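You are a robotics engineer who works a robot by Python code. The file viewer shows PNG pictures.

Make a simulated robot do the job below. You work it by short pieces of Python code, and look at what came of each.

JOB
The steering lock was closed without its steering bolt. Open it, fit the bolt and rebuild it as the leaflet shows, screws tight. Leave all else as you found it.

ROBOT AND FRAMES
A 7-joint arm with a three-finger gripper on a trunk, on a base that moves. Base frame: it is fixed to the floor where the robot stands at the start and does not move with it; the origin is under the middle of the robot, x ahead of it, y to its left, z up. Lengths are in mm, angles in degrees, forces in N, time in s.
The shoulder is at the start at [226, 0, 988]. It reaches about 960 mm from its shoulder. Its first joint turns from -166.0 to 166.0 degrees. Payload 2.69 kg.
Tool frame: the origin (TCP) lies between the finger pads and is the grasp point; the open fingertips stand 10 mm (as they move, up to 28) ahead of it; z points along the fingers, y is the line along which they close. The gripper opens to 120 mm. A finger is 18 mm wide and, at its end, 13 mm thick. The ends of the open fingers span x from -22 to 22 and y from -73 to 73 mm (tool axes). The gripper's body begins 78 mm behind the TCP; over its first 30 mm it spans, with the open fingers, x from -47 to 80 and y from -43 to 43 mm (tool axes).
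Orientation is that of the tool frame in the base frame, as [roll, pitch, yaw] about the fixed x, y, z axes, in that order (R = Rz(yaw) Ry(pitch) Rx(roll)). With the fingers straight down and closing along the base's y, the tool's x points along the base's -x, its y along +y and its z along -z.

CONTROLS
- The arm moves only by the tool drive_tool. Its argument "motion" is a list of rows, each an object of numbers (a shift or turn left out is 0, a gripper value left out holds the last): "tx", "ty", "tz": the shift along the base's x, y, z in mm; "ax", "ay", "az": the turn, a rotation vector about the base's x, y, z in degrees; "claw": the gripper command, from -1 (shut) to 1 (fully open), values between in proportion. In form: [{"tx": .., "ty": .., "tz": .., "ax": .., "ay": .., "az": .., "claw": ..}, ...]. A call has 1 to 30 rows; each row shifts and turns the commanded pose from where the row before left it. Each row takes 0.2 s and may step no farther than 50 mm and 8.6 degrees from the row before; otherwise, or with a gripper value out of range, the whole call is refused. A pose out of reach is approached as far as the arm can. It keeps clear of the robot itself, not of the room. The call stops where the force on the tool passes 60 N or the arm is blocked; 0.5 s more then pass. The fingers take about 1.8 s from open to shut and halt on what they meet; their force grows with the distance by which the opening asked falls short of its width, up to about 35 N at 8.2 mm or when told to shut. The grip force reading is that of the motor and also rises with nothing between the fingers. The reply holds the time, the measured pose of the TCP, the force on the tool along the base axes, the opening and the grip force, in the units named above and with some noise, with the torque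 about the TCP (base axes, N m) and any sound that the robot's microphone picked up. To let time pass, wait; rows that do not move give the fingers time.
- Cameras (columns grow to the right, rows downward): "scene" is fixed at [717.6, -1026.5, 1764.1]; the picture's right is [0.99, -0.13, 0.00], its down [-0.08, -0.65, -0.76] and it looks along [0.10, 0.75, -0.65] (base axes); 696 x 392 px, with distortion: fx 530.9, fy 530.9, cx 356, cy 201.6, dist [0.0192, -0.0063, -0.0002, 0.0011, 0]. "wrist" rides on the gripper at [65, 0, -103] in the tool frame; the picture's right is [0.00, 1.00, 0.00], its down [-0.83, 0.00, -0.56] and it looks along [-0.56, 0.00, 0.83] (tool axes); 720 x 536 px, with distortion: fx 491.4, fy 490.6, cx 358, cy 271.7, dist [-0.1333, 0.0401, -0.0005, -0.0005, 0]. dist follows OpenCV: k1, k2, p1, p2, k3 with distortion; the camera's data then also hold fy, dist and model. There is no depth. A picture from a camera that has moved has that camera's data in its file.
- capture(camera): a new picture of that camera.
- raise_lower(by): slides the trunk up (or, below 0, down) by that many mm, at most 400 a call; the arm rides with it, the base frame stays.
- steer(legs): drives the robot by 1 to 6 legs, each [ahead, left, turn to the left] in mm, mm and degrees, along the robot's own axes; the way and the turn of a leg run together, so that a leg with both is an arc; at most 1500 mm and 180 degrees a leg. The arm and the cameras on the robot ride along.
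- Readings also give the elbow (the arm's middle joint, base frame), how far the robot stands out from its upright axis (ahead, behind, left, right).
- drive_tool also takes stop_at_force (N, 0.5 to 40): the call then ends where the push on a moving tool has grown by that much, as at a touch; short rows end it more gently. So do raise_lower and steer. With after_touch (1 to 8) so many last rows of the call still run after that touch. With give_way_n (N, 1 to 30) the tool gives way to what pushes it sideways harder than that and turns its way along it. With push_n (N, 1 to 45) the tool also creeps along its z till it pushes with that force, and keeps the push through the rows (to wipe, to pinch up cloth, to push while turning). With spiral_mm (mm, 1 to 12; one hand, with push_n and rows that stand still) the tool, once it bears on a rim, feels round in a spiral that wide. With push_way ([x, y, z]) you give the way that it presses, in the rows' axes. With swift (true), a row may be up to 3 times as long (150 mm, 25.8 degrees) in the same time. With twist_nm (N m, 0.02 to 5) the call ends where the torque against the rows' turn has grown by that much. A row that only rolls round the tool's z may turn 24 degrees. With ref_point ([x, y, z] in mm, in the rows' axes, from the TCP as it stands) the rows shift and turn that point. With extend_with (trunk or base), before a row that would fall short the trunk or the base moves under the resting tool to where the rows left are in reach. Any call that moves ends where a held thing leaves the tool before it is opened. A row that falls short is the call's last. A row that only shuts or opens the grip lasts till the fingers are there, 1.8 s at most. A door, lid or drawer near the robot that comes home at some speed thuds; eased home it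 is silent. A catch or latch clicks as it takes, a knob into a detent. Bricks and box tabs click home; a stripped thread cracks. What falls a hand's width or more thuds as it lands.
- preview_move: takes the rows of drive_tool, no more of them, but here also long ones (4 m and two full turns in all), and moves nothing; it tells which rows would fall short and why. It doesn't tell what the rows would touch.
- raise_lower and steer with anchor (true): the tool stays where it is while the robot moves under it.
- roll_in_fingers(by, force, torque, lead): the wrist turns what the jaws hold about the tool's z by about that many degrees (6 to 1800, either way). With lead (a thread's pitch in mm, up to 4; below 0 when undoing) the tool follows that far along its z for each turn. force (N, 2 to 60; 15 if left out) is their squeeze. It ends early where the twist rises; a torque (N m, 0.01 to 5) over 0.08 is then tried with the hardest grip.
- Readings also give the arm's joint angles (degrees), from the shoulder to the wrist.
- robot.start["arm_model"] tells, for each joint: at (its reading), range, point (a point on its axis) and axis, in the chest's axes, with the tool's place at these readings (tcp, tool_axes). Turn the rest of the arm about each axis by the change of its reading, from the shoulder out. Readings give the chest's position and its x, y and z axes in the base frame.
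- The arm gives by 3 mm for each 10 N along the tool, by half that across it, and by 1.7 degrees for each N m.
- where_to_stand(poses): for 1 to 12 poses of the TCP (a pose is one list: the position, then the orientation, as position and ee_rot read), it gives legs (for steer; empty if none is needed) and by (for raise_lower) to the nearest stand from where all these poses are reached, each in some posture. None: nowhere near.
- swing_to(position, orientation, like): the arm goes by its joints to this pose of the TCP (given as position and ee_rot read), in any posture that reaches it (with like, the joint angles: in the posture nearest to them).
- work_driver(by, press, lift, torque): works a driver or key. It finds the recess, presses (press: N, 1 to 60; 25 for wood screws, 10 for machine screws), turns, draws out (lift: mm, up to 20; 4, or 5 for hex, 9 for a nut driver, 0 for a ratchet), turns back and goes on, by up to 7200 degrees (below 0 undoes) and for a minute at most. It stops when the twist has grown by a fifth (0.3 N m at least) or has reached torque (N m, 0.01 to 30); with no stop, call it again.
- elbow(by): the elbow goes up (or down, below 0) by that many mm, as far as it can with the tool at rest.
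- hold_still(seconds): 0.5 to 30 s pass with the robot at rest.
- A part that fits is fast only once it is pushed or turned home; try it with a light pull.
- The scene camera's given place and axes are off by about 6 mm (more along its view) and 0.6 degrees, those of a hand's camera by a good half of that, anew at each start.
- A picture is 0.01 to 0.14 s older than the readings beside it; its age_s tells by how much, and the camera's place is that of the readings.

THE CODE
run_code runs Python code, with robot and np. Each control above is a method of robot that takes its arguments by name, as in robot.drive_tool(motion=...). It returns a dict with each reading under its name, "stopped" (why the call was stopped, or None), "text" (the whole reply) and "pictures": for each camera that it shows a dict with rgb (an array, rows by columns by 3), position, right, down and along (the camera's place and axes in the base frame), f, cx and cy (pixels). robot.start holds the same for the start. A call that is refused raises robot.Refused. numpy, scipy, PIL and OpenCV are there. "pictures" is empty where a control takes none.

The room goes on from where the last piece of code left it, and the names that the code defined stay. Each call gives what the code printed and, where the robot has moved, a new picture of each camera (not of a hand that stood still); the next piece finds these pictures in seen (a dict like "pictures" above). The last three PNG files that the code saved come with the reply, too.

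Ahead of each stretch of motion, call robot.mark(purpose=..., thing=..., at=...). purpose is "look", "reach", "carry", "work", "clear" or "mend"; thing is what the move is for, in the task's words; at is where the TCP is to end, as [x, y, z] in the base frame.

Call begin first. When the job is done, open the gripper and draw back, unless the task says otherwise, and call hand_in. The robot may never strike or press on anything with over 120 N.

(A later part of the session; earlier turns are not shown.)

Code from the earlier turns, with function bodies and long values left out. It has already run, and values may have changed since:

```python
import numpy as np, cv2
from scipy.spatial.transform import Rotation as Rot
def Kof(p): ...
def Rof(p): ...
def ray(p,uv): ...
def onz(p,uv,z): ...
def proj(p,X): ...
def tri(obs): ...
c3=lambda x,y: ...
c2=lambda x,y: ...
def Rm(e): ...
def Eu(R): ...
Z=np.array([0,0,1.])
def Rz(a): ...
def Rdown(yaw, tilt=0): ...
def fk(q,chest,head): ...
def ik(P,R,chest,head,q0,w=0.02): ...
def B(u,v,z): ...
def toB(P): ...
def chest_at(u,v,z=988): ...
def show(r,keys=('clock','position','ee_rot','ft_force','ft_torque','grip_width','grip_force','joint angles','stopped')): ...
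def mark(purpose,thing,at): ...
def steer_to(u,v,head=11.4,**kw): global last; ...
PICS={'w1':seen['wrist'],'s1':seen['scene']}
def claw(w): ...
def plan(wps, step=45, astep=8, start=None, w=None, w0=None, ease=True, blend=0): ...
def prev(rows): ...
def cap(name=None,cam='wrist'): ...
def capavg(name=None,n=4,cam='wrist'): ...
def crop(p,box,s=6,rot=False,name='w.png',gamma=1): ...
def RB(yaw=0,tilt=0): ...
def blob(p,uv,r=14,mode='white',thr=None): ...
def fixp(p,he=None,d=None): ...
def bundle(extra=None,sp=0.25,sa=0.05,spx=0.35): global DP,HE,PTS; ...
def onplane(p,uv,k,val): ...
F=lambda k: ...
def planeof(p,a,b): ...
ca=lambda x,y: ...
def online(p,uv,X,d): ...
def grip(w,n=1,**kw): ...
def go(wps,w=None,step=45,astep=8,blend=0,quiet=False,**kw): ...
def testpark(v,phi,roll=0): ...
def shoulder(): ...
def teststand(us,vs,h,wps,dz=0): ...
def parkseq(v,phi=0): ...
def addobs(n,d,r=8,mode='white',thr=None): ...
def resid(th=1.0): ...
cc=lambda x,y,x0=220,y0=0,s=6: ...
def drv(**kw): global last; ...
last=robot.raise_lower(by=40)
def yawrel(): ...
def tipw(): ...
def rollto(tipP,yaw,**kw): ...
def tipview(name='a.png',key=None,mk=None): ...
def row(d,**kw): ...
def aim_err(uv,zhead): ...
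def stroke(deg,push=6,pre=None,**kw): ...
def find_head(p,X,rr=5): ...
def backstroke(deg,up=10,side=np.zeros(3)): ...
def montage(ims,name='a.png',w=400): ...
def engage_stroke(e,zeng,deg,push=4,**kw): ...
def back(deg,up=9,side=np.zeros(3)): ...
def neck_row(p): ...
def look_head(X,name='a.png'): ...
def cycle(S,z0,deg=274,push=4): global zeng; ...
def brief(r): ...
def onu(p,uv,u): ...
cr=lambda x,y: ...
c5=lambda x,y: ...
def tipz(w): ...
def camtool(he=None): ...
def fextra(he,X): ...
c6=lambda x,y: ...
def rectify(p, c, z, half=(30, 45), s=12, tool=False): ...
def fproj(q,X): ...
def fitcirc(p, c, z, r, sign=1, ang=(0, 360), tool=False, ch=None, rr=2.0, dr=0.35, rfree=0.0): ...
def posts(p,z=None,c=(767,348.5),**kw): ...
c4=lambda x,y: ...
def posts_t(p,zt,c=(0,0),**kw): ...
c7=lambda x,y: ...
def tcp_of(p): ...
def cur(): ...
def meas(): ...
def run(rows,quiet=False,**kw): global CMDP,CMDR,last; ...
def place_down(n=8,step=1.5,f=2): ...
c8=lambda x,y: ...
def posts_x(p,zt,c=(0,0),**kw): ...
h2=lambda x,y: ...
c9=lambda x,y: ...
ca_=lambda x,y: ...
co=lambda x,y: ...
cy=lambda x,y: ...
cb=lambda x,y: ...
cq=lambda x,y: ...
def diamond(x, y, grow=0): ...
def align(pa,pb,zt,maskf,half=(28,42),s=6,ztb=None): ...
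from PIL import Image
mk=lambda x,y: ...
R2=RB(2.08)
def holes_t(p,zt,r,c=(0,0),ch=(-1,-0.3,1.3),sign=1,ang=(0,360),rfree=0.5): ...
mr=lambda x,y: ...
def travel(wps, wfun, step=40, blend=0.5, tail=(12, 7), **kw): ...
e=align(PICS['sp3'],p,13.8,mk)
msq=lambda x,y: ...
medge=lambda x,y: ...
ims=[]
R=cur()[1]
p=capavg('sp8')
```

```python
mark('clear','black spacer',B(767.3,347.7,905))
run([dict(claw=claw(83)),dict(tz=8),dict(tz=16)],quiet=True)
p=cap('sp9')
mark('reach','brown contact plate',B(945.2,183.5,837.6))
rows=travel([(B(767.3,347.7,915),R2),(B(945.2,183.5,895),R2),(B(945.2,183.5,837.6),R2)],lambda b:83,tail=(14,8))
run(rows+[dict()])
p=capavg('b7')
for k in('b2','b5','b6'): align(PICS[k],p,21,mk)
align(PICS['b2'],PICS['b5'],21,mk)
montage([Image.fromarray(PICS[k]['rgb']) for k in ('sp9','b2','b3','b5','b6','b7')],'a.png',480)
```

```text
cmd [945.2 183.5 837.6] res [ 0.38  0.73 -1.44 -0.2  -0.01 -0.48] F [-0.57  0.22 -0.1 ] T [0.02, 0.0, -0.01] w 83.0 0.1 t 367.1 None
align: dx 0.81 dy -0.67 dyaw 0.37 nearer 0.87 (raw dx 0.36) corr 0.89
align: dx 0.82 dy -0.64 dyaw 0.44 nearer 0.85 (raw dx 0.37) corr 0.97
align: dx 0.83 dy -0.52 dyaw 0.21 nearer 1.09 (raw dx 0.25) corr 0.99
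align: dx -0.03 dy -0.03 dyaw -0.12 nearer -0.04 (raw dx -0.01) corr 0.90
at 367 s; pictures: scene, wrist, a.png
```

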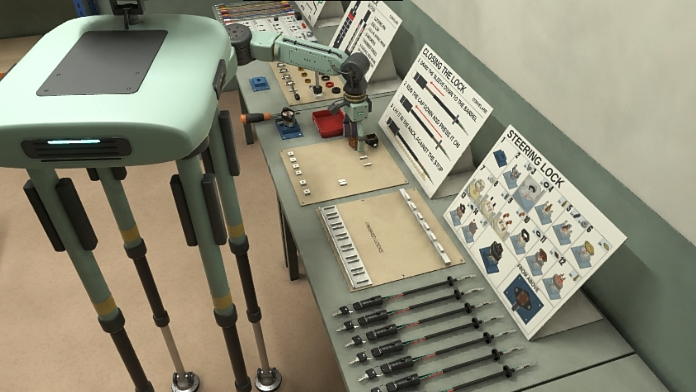

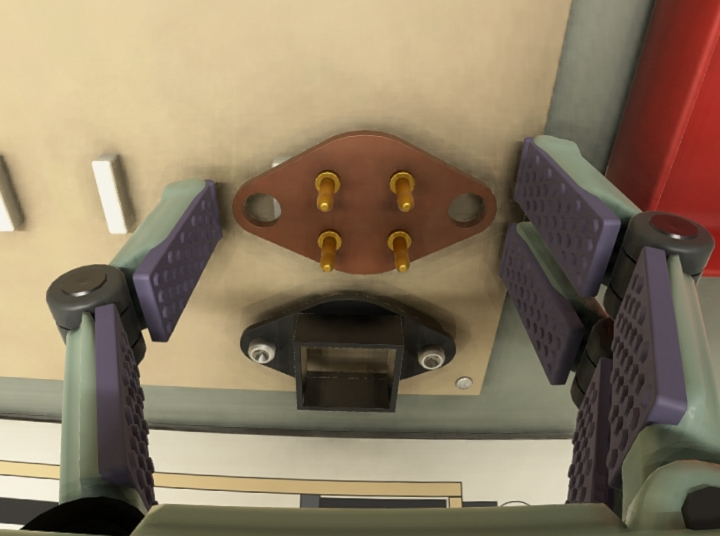

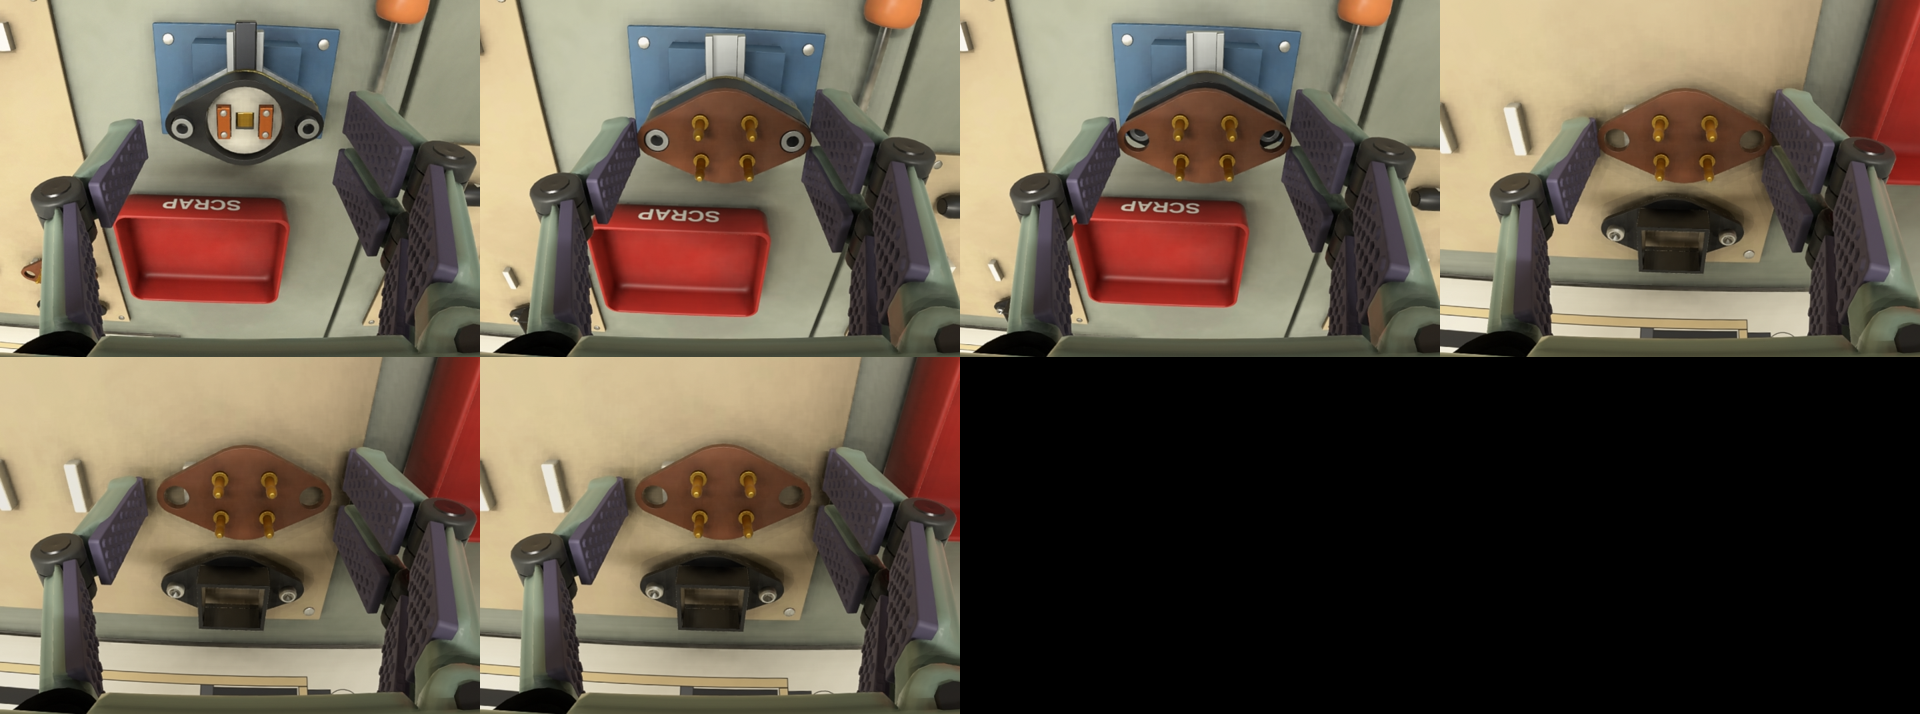

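```python
R=cur()[1]
run([row(R@np.array([0.7,-0.6,-0.8])),dict(claw=claw(69)),dict()])
p=capavg('b8');e=align(PICS['b5'],p,21,mk)
if 72.5<last['grip_width']<75.5 and abs(e[0])<1.5 and -0.5<e[3]<1.3:
    P0=toB(cur()[0]);tg=(766.6+e[0],347.8)
    mark('carry','brown contact plate',B(*tg,890.2))
    rows=plan([(B(P0[0],P0[1],885),R2),(B(800,318,922),R2),(B(*tg,920),R2),(B(*tg,898),R2)],step=32,blend=0.5)
    run(rows+[dict(),dict()])
    p=capavg('b9');align(PICS['b3'],p,21,mk)
    montage([crop(PICS['b3'],(200,60,540,320),3,name=None,gamma=0.7),crop(p,(200,60,540,320),3,name=None,gamma=0.7)],'a.png',900)
```

```text
cmd [944.52 182.87 838.4 ] res [-0.2  -0.43 -0.18 -0.2  -0.11 -0.48] F [ 1.06 -0.83  0.3 ] T [-0.04, 0.02, 0.01] w 73.8 17.0 t 368.4 None
    ['grip_force: 17.0']
align: dx 0.24 dy 0.00 dyaw 0.23 nearer -0.09 (raw dx 0.29) corr 0.99
cmd [766.84 347.8  898.  ] res [-0.24 -0.38  0.34 -0.2  -0.11 -0.48] F [ 0.12 -0.94 -0.7 ] T [0.01, 0.0, -0.01] w 73.8 16.6 t 371.1 None
    ['grip_force: 16.6']
align: dx 0.24 dy -0.00 dyaw 0.20 nearer -0.13 (raw dx 0.31) corr 0.95
at 371 s; pictures: scene, wrist, a.png
```

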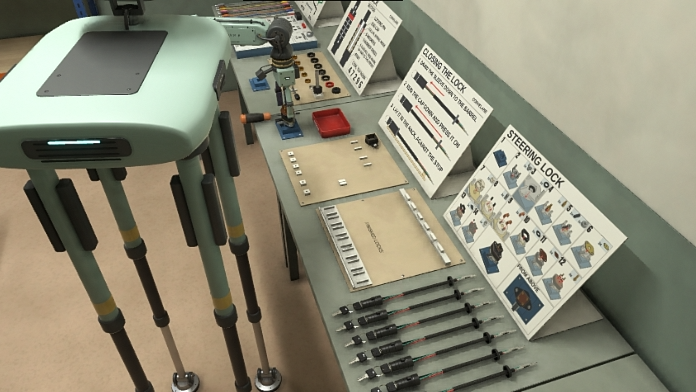

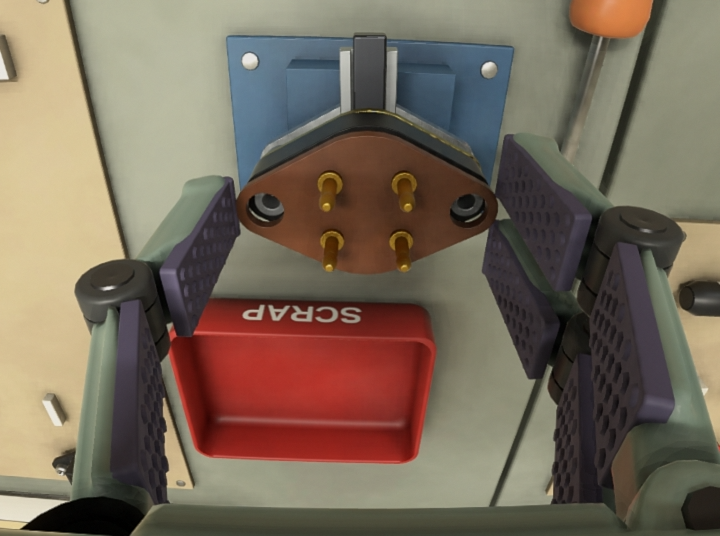

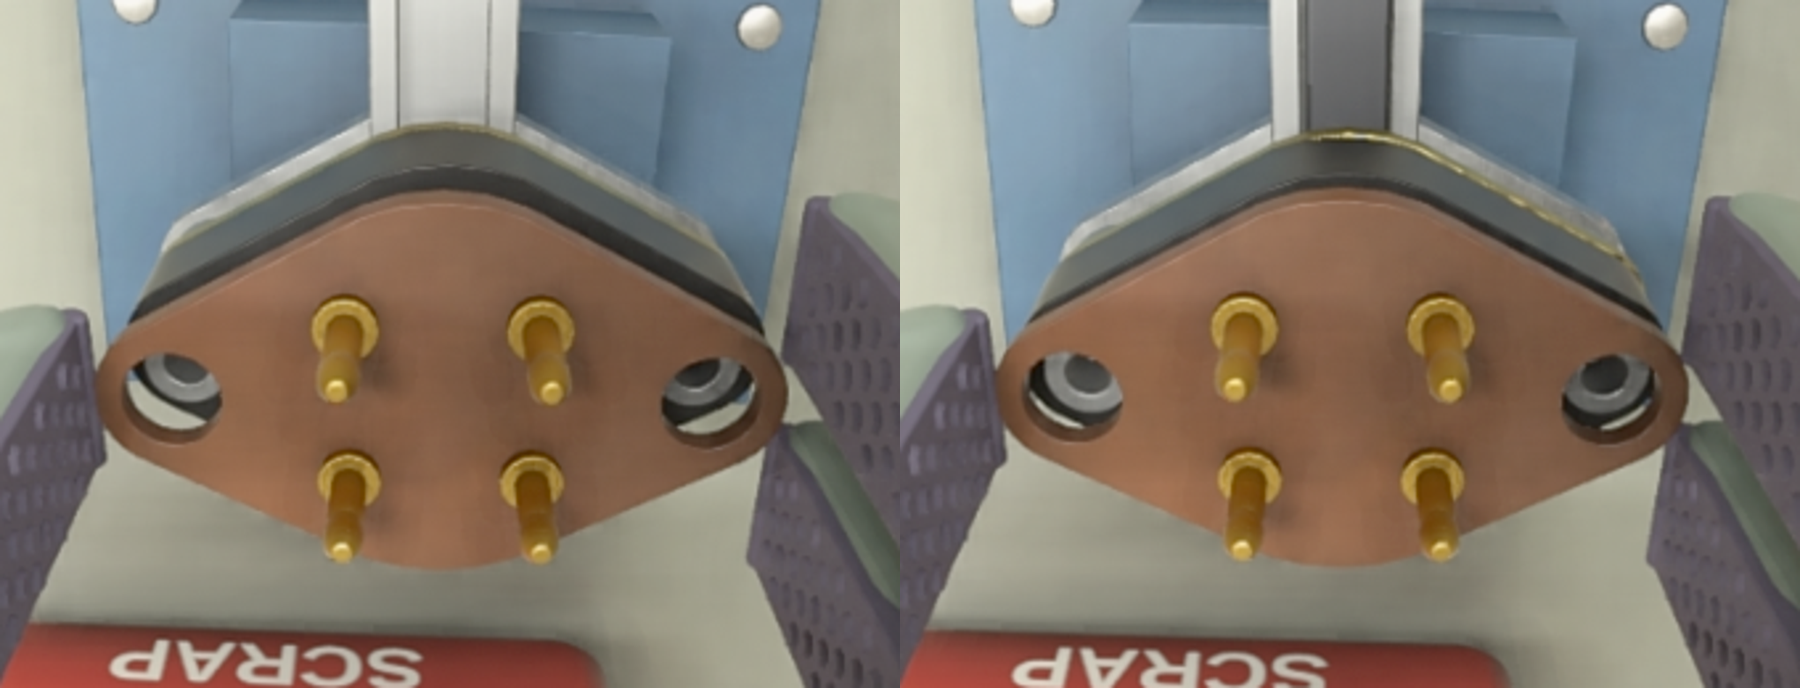

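```python
p=PICS['b9']
posts_t(PICS['b2'],890.2-869.2);posts_t(p,898-869.2,ang=(-110,110));posts_t(PICS['b2'],890.2-869.2,ang=(-110,110))
holes_t(p,21.1,5.4,(0,0.4),ang=(90,270),rfree=0,ch=(-1,0.5,0.5))
align(PICS['sp8'],p,879.24-865.2,lambda x,y:diamond(x+0.7,y,1.5)&~diamond(x+0.7,y,-1.0)&(x>4),ztb=898-865.2)
```

```text
posts(tool) (array([ -0.44, -28.51]), 2.65, np.float64(99.9)) (array([-0.72, 29.6 ]), 2.65, np.float64(90.7)) mid [-0.58  0.55] len 58.11 yaw -0.27
posts(tool) (array([ -1.  , -28.07]), 2.65, np.float64(58.7)) (array([-0.87, 30.32]), 2.65, np.float64(45.6)) mid [-0.94  1.13] len 58.39 yaw 0.13
posts(tool) (array([ -0.4 , -28.49]), 2.65, np.float64(102.1)) (array([-0.68, 29.6 ]), 2.65, np.float64(94.1)) mid [-0.54  0.55] len 58.09 yaw -0.28
holes (array([ -0.32, -28.6 ]), 5.4, np.float64(24.7)) (array([-0.24, 29.44]), 5.4, np.float64(14.6)) mid [-0.28  0.42] len 58.04 yaw 0.07
align: dx -1.45 dy 0.73 dyaw -0.33 nearer -2.41 (raw dx -0.11) corr 0.64
at 371 s; pictures: none, as the robot has not moved
```

```python
R=cur()[1]
run([row(R@np.array([-0.35,0.6,0.8]))]+[dict(tz=-1.0)]*8,stop_at_force=2.5)
p=capavg('b10');align(PICS['b2'],p,21,mk)
posts_t(p,cur()[0][2]-869.2)
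montage([crop(PICS['b2'],(200,40,540,320),3,name=None,gamma=0.7),crop(p,(200,40,540,320),3,name=None,gamma=0.7)],'a.png',900)
```

```text
cmd [767.17 348.41 889.9 ] res [-0.16 -0.16  0.   -0.3  -0.11 -0.48] F [0.22 0.57 0.7 ] T [-0.03, -0.01, 0.0] w 73.8 16.6 t 373.4 stopped in row 9: the force on the tool changed by as much a
align: dx 0.17 dy -0.09 dyaw 0.32 nearer -0.17 (raw dx 0.26) corr 0.98
posts(tool) (array([ -0.43, -28.86]), 2.65, np.float64(102.8)) (array([-0.21, 29.  ]), 2.65, np.float64(83.8)) mid [-0.32  0.07] len 57.86 yaw 0.22
at 374 s; pictures: scene, wrist, a.png
```

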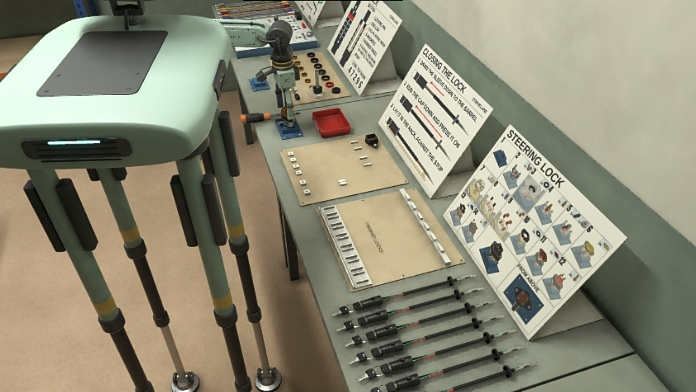

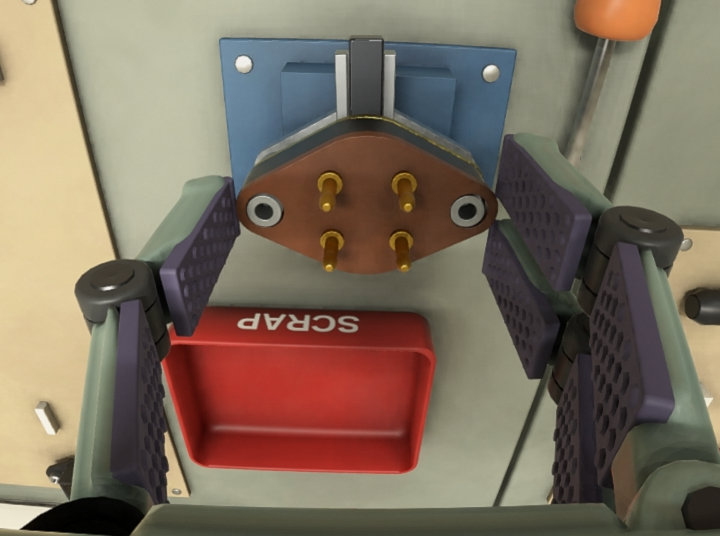

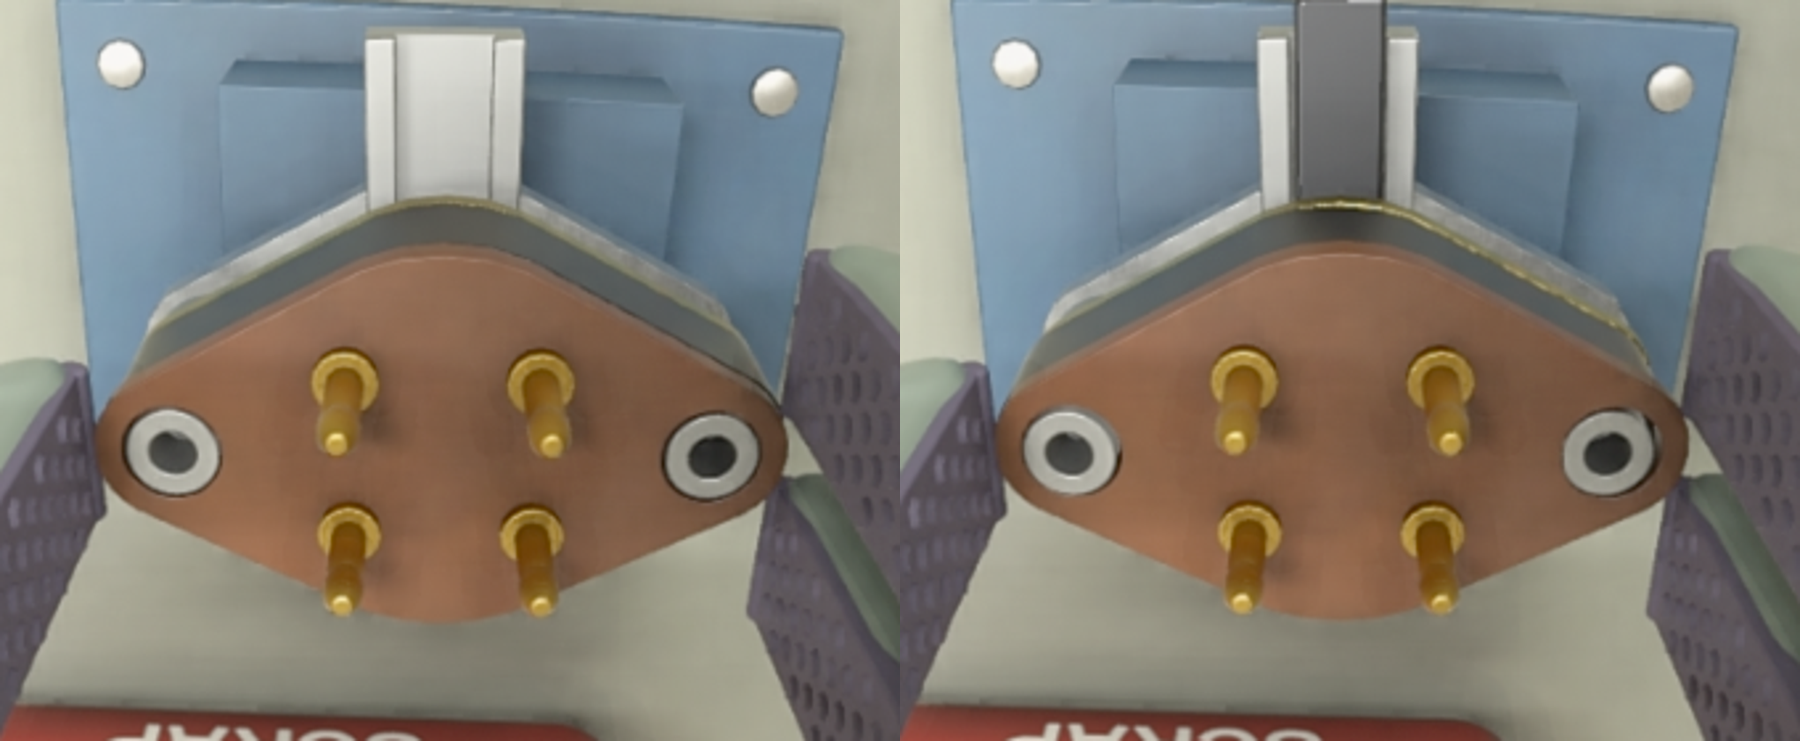

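```python
mark('clear','brown contact plate',B(767.2,348.4,922))
run([dict(claw=claw(83)),dict(tz=10),dict(tz=22)],quiet=True)
p=cap('b11')
RC=RB(-90)
mark('reach','black cover',B(999.6,180.1,844.7))
rows=travel([(B(767.2,348.4,930),R2),(B(999.6,180.1,900),RC),(B(999.6,180.1,862),RC)],lambda b:83 if b[0]<800 else 42,tail=(10,))
run(rows+[dict()])
p=capavg('cov5')
for k in ('cov0','cov1','cov2','cov3','cov4'): print(k,toB(tcp_of(PICS[k])[0]))
montage([Image.fromarray(PICS[k]['rgb']) for k in ('b11','cov0','cov1','cov2','cov3','cov4','cov5')],'a.png',480)
```

```text
cmd [999.6 180.1 862. ] res [ 0.48 -0.49  1.12 -0.3   0.3  -0.4 ] F [-0.33  0.37 -0.4 ] T [-0.01, 0.02, -0.03] w 41.8 0.0 t 378.6 None
cov0 [766.83 349.11 901.66]
cov1 [766.73 348.64 910.96]
cov2 [1001.54  180.82  864.86]
cov3 [999.36 179.98 844.66]
cov4 [999.42 180.26 844.67]
at 379 s; pictures: scene, wrist, a.png
```

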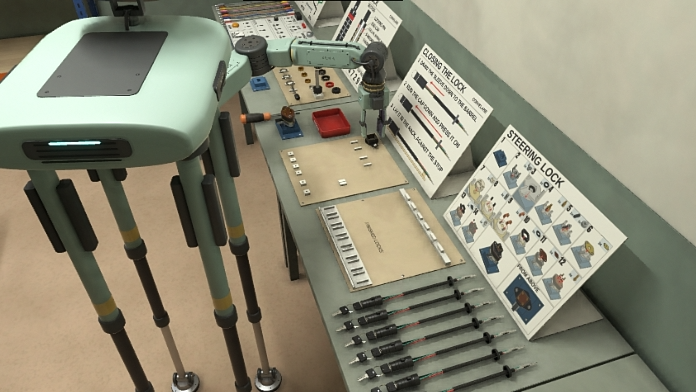

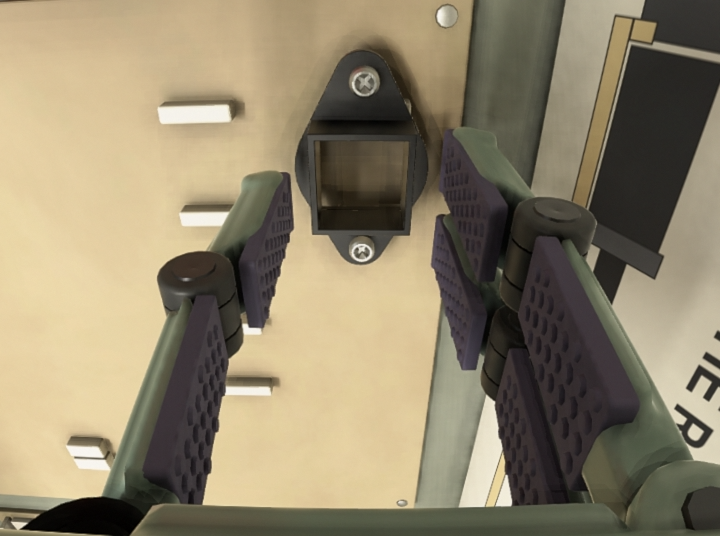

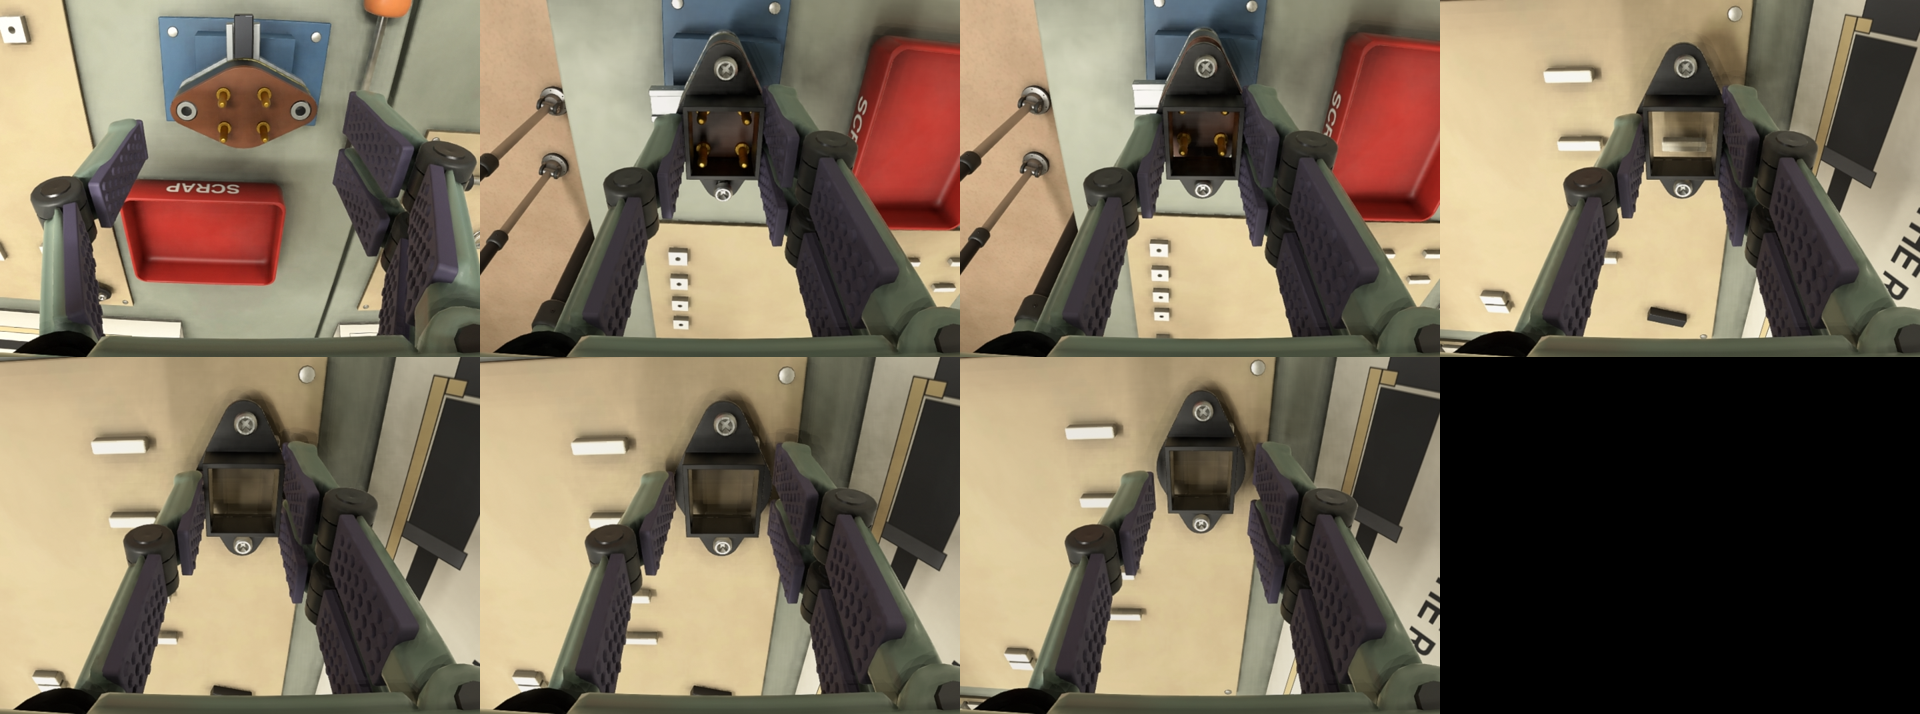

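```python
mbox=lambda x,y:(np.abs(x-0.4)<18)&(np.abs(y)<17.5)&~((np.abs(x-0.4)<12)&(np.abs(y)<11.5))
e=align(PICS['cov4'],PICS['cov5'],15.3,mbox,half=(25,25),ztb=15.3+17.3)
align(PICS['cov0'],PICS['cov3'],15.3,mbox,half=(25,25));align(PICS['cov3'],PICS['cov4'],15.3,mbox,half=(25,25))
R=cur()[1];d=R@np.array([e[0]-0.3,e[1],0]);dz=17.3-e[3]-0.5
run([row(d*0.7-dz*0.5*Z),row(d*0.3-dz*0.35*Z),row(-dz*0.15*Z),dict()])
p=capavg('cov6');align(PICS['cov4'],p,15.3,mbox,half=(25,25));align(PICS['cov0'],p,15.3,mbox,half=(25,25))
montage([crop(PICS['cov4'],(240,30,500,330),3,name=None,gamma=0.6),crop(p,(240,30,500,330),3,name=None,gamma=0.6)],'a.png',780)
```

```text
align: dx 0.79 dy -0.71 dyaw 0.01 nearer -1.79 (raw dx 1.77) corr 0.90
align: dx 0.19 dy 0.01 dyaw 0.13 nearer 0.32 (raw dx 0.02) corr 0.73
align: dx -0.52 dy -0.11 dyaw 0.15 nearer -0.33 (raw dx -0.34) corr 0.78
cmd [998.89 180.59 843.41] res [ 0.62  0.03  0.35 -0.3   0.3  -0.4 ] F [ 0.76 -0.26  0.4 ] T [-0.01, 0.01, -0.05] w 41.8 0.0 t 379.5 None
align: dx 0.09 dy 0.28 dyaw 0.01 nearer -0.72 (raw dx 0.49) corr 0.96
align: dx -0.26 dy 0.15 dyaw 0.32 nearer -0.78 (raw dx 0.17) corr 0.64
at 380 s; pictures: scene, wrist, a.png
```

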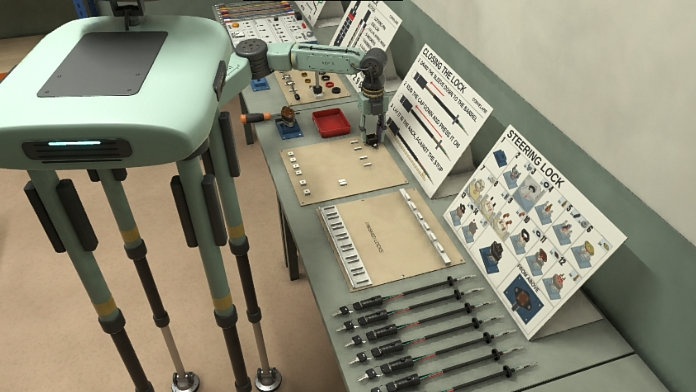

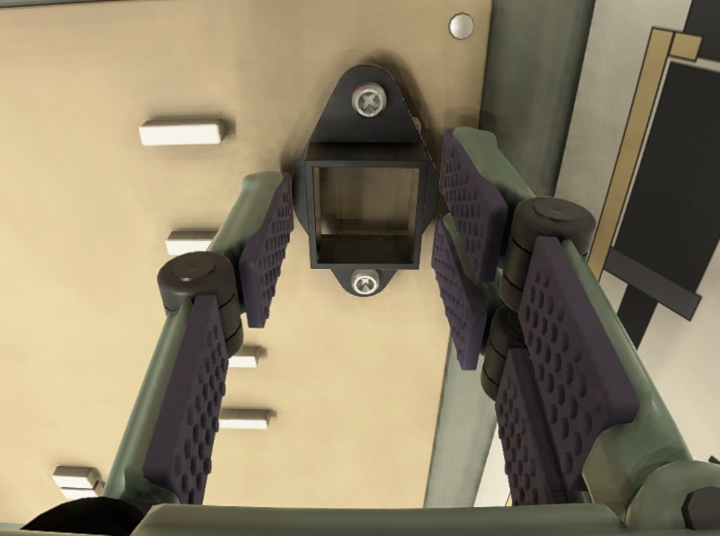

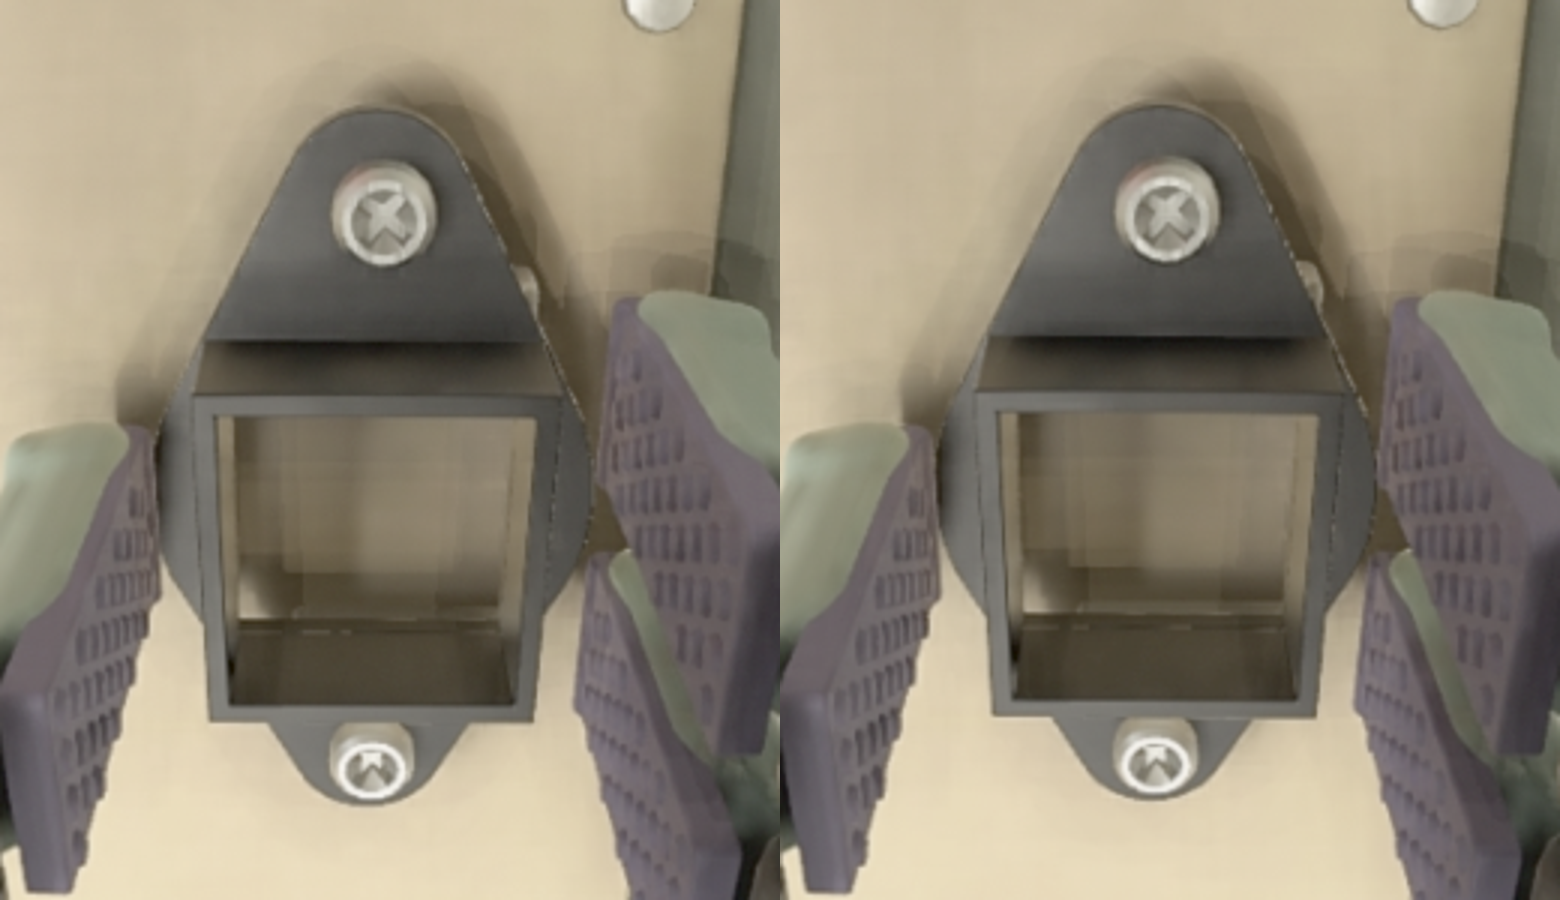

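```python
run([dict(claw=claw(26.5)),dict()])
p=capavg('cov7');e=align(PICS['cov3'],p,15.3,mbox,half=(25,25))
if 30<last['grip_width']<33:
    P0=toB(cur()[0]);tg=(767.0,349.0);RV=RB(-87.9)
    mark('carry','black cover',B(*tg,901.5))
    rows=plan([(B(P0[0],P0[1],895),RC),(B(830,303,950),RV),(B(*tg,952),RV),(B(*tg,944),RV)],step=32,blend=0.6)
    run(rows+[dict(),dict()])
    p=capavg('cov8');align(PICS['cov7'],p,15.3,mbox,half=(25,25))
    crop(p,(240,20,500,330),4,name='a.png',gamma=0.6)
```

```text
cmd [998.89 180.59 843.41] res [ 0.64  0.04  0.35 -0.3   0.3  -0.4 ] F [-0.24 -0.16 -0.5 ] T [0.03, 0.0, 0.02] w 31.6 17.2 t 380.5 None
    ['grip_force: 17.2']
align: dx -0.28 dy -0.02 dyaw -0.10 nearer -0.80 (raw dx 0.16) corr 0.98
cmd [767. 349. 944.] res [ 1.25 -1.36  1.13 -0.21  0.39 -0.6 ] F [ 0.33 -1.39  0.  ] T [0.02, -0.03, -0.02] w 31.6 17.4 t 383.6 None
    ['grip_force: 17.4']
align: dx -0.03 dy -0.01 dyaw -0.20 nearer -0.02 (raw dx -0.02) corr 0.70
at 384 s; pictures: scene, wrist, a.png
```

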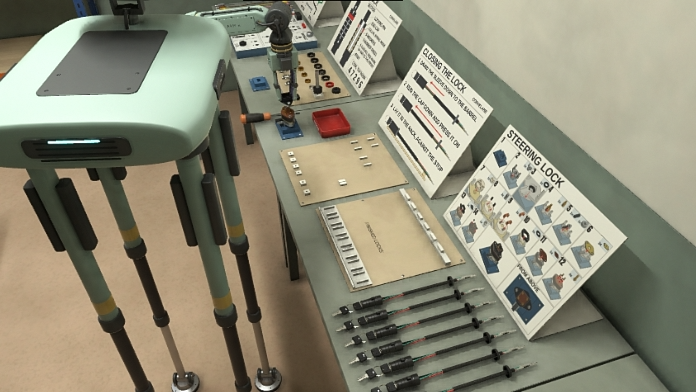

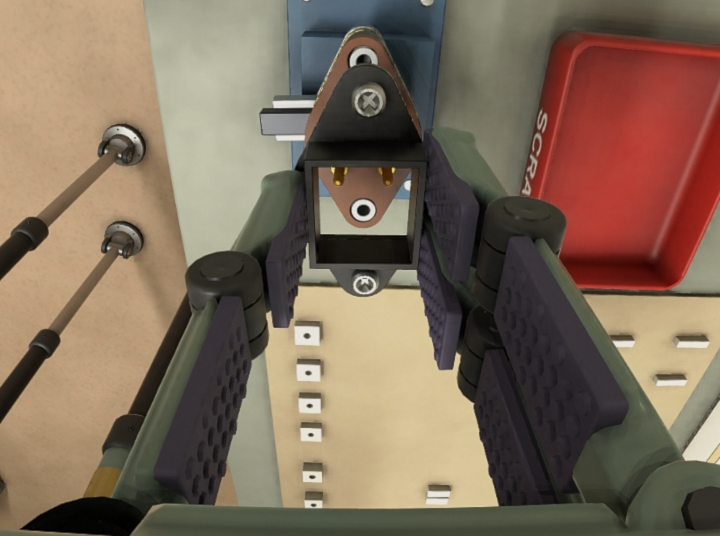

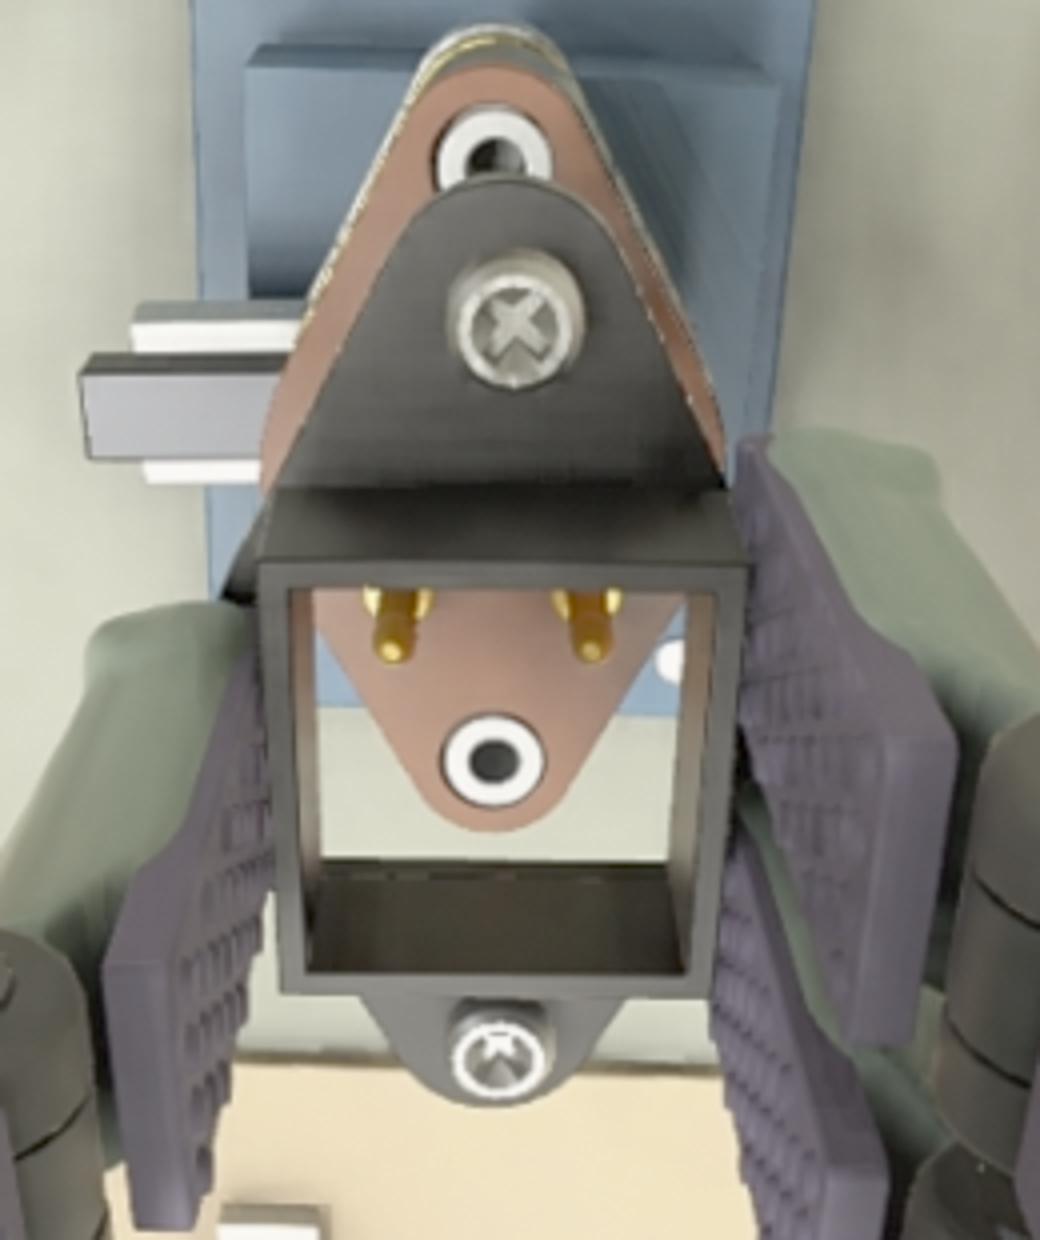

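```python
p=PICS['cov8']
zt=945-869.2
a=fitcirc(p,(29,-1),zt,2.65,-1,tool=True,ang=(60,300));b=fitcirc(p,(-29,-1),zt,2.65,-1,tool=True);print(a,b,(a[0]+b[0])/2,np.linalg.norm(a[0]-b[0]),np.degrees(np.arctan2(-(a[0]-b[0])[1],(a[0]-b[0])[0])))
a2=fitcirc(p,(29,-1),zt,5,1,tool=True,ang=(80,280),rfree=.3);b2=fitcirc(p,(-29,-1),zt,5,1,tool=True,rfree=.3);print(a2,b2)
def heads(p,z,r=3.6):
    a=fitcirc(p,(29,0.5),z,r,1,tool=True,ang=(-80,80),rfree=.6);b=fitcirc(p,(-29,0),z,r,1,tool=True,ang=(-80,80),rfree=.6);print('heads',a,b,(a[0]+b[0])/2,np.linalg.norm(a[0]-b[0]))
for z in (24,25,26,27): heads(p,z)
ims=[]
for k,z in (('cov8',25.5),('cov1',24.7),('cov0',20.5)):
    for c in (29,-29):
        im=rectify(PICS[k],(c,0),z,(10,10),20,tool=True).copy()
        cv2.line(im,(200,0),(200,400),(255,0,0),1);cv2.line(im,(0,200),(400,200),(255,0,0),1);ims.append(im)
Image.fromarray(np.vstack([np.hstack(ims[0::2]),np.hstack(ims[1::2])])).save('a.png')
montage([crop(PICS[k],(280,20,460,320),4,name=None,gamma=0.6) for k in ('cov0','cov1')],'b.png',720)
```

```text
(array([30.14, -0.12]), 2.65, np.float64(125.5)) (array([-28. ,   0.3]), 2.65, np.float64(148.3)) [1.07 0.09] 58.14082949000355 0.4122377863097865
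(array([30.05, -0.25]), 4.9, np.float64(123.5)) (array([-27.96,   0.27]), 4.85, np.float64(131.8))
heads (array([29.32,  0.5 ]), 3.6, np.float64(109.8)) (array([-28.4 ,   0.16]), 3.79, np.float64(120.0)) [0.46 0.33] 57.71569588761365
heads (array([29.05,  0.52]), 3.63, np.float64(109.7)) (array([-29.12,   0.19]), 3.82, np.float64(119.4)) [-0.03  0.35] 58.170400706498306
heads (array([28.74,  0.53]), 3.61, np.float64(109.5)) (array([-29.83,   0.21]), 3.85, np.float64(118.9)) [-0.54  0.37] 58.56939646262459
heads (array([28.48,  0.55]), 3.64, np.float64(109.4)) (array([-30.54,   0.23]), 3.88, np.float64(118.3)) [-1.03  0.39] 59.021190084315386
at 384 s; pictures: a.png, b.png
```

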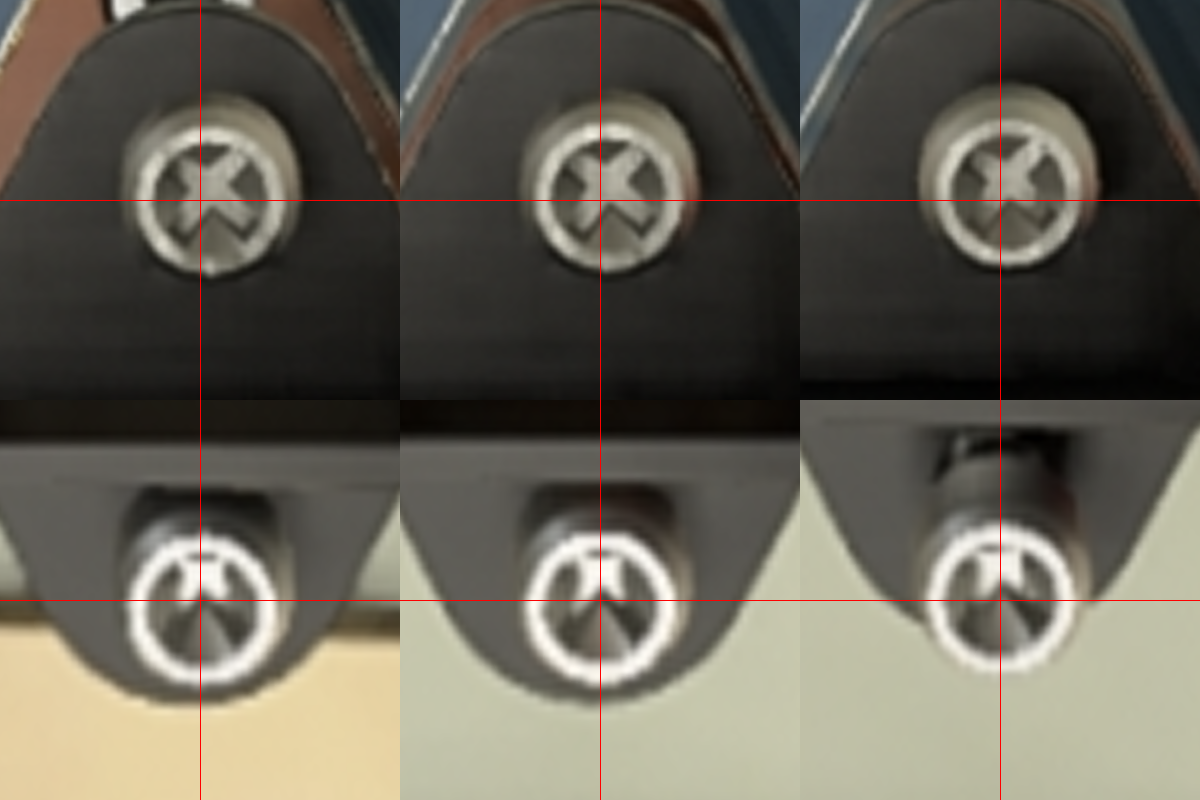

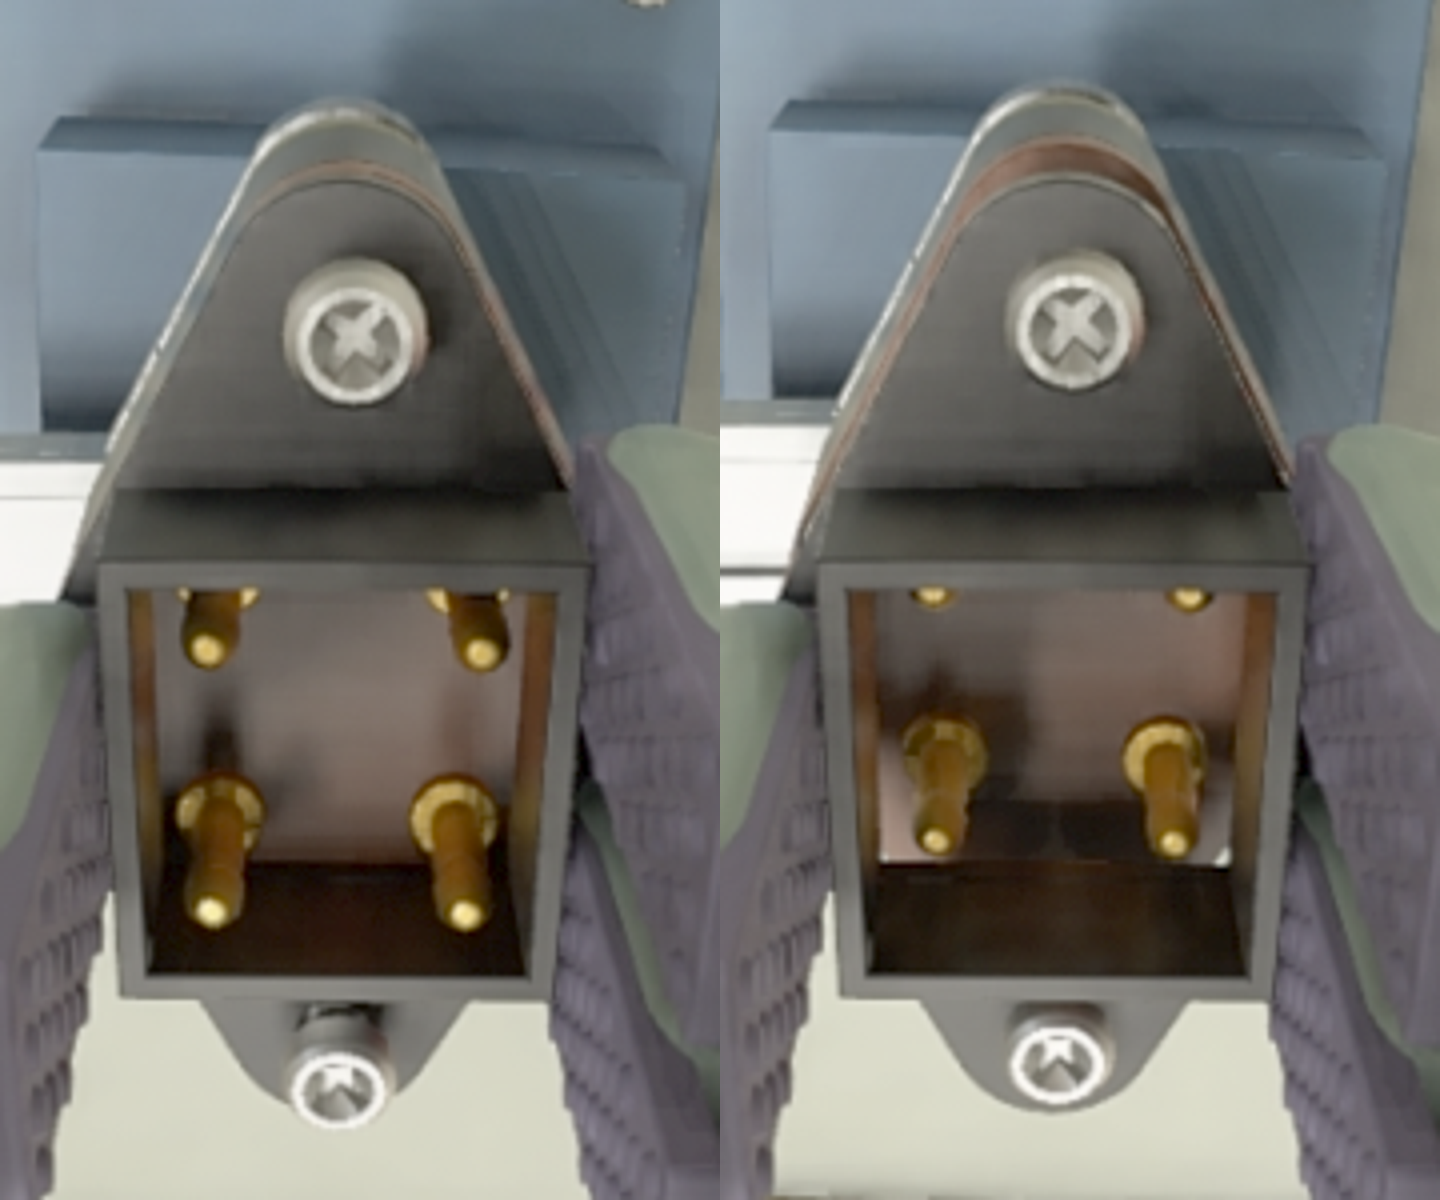

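```python
P,R=cur();Rn=Rot.from_rotvec([0,0,np.radians(0.7)]).as_matrix()@R
d=R@np.array([0.6,-0.15,0])
run(plan([(P+d-12*Z,Rn),(P+d-35*Z,Rn)],step=12)+[dict(),dict()])
p=capavg('cov9');align(PICS['cov8'],p,16,mbox,half=(25,25))
montage([crop(PICS[k],(280,20,460,320),4,name=None,gamma=0.6) for k in ('cov1','cov9')],'b.png',720)
```

```text
cmd [766.83 349.59 909.  ] res [ 0.14  0.11  0.73 -0.21  0.29 -0.4 ] F [ 0.08 -0.12 -0.6 ] T [0.0, -0.02, 0.03] w 31.6 17.5 t 385.1 None
    ['grip_force: 17.5']
align: dx 0.01 dy -0.00 dyaw 0.04 nearer -0.01 (raw dx 0.01) corr 0.82
at 385 s; pictures: scene, wrist, b.png
```

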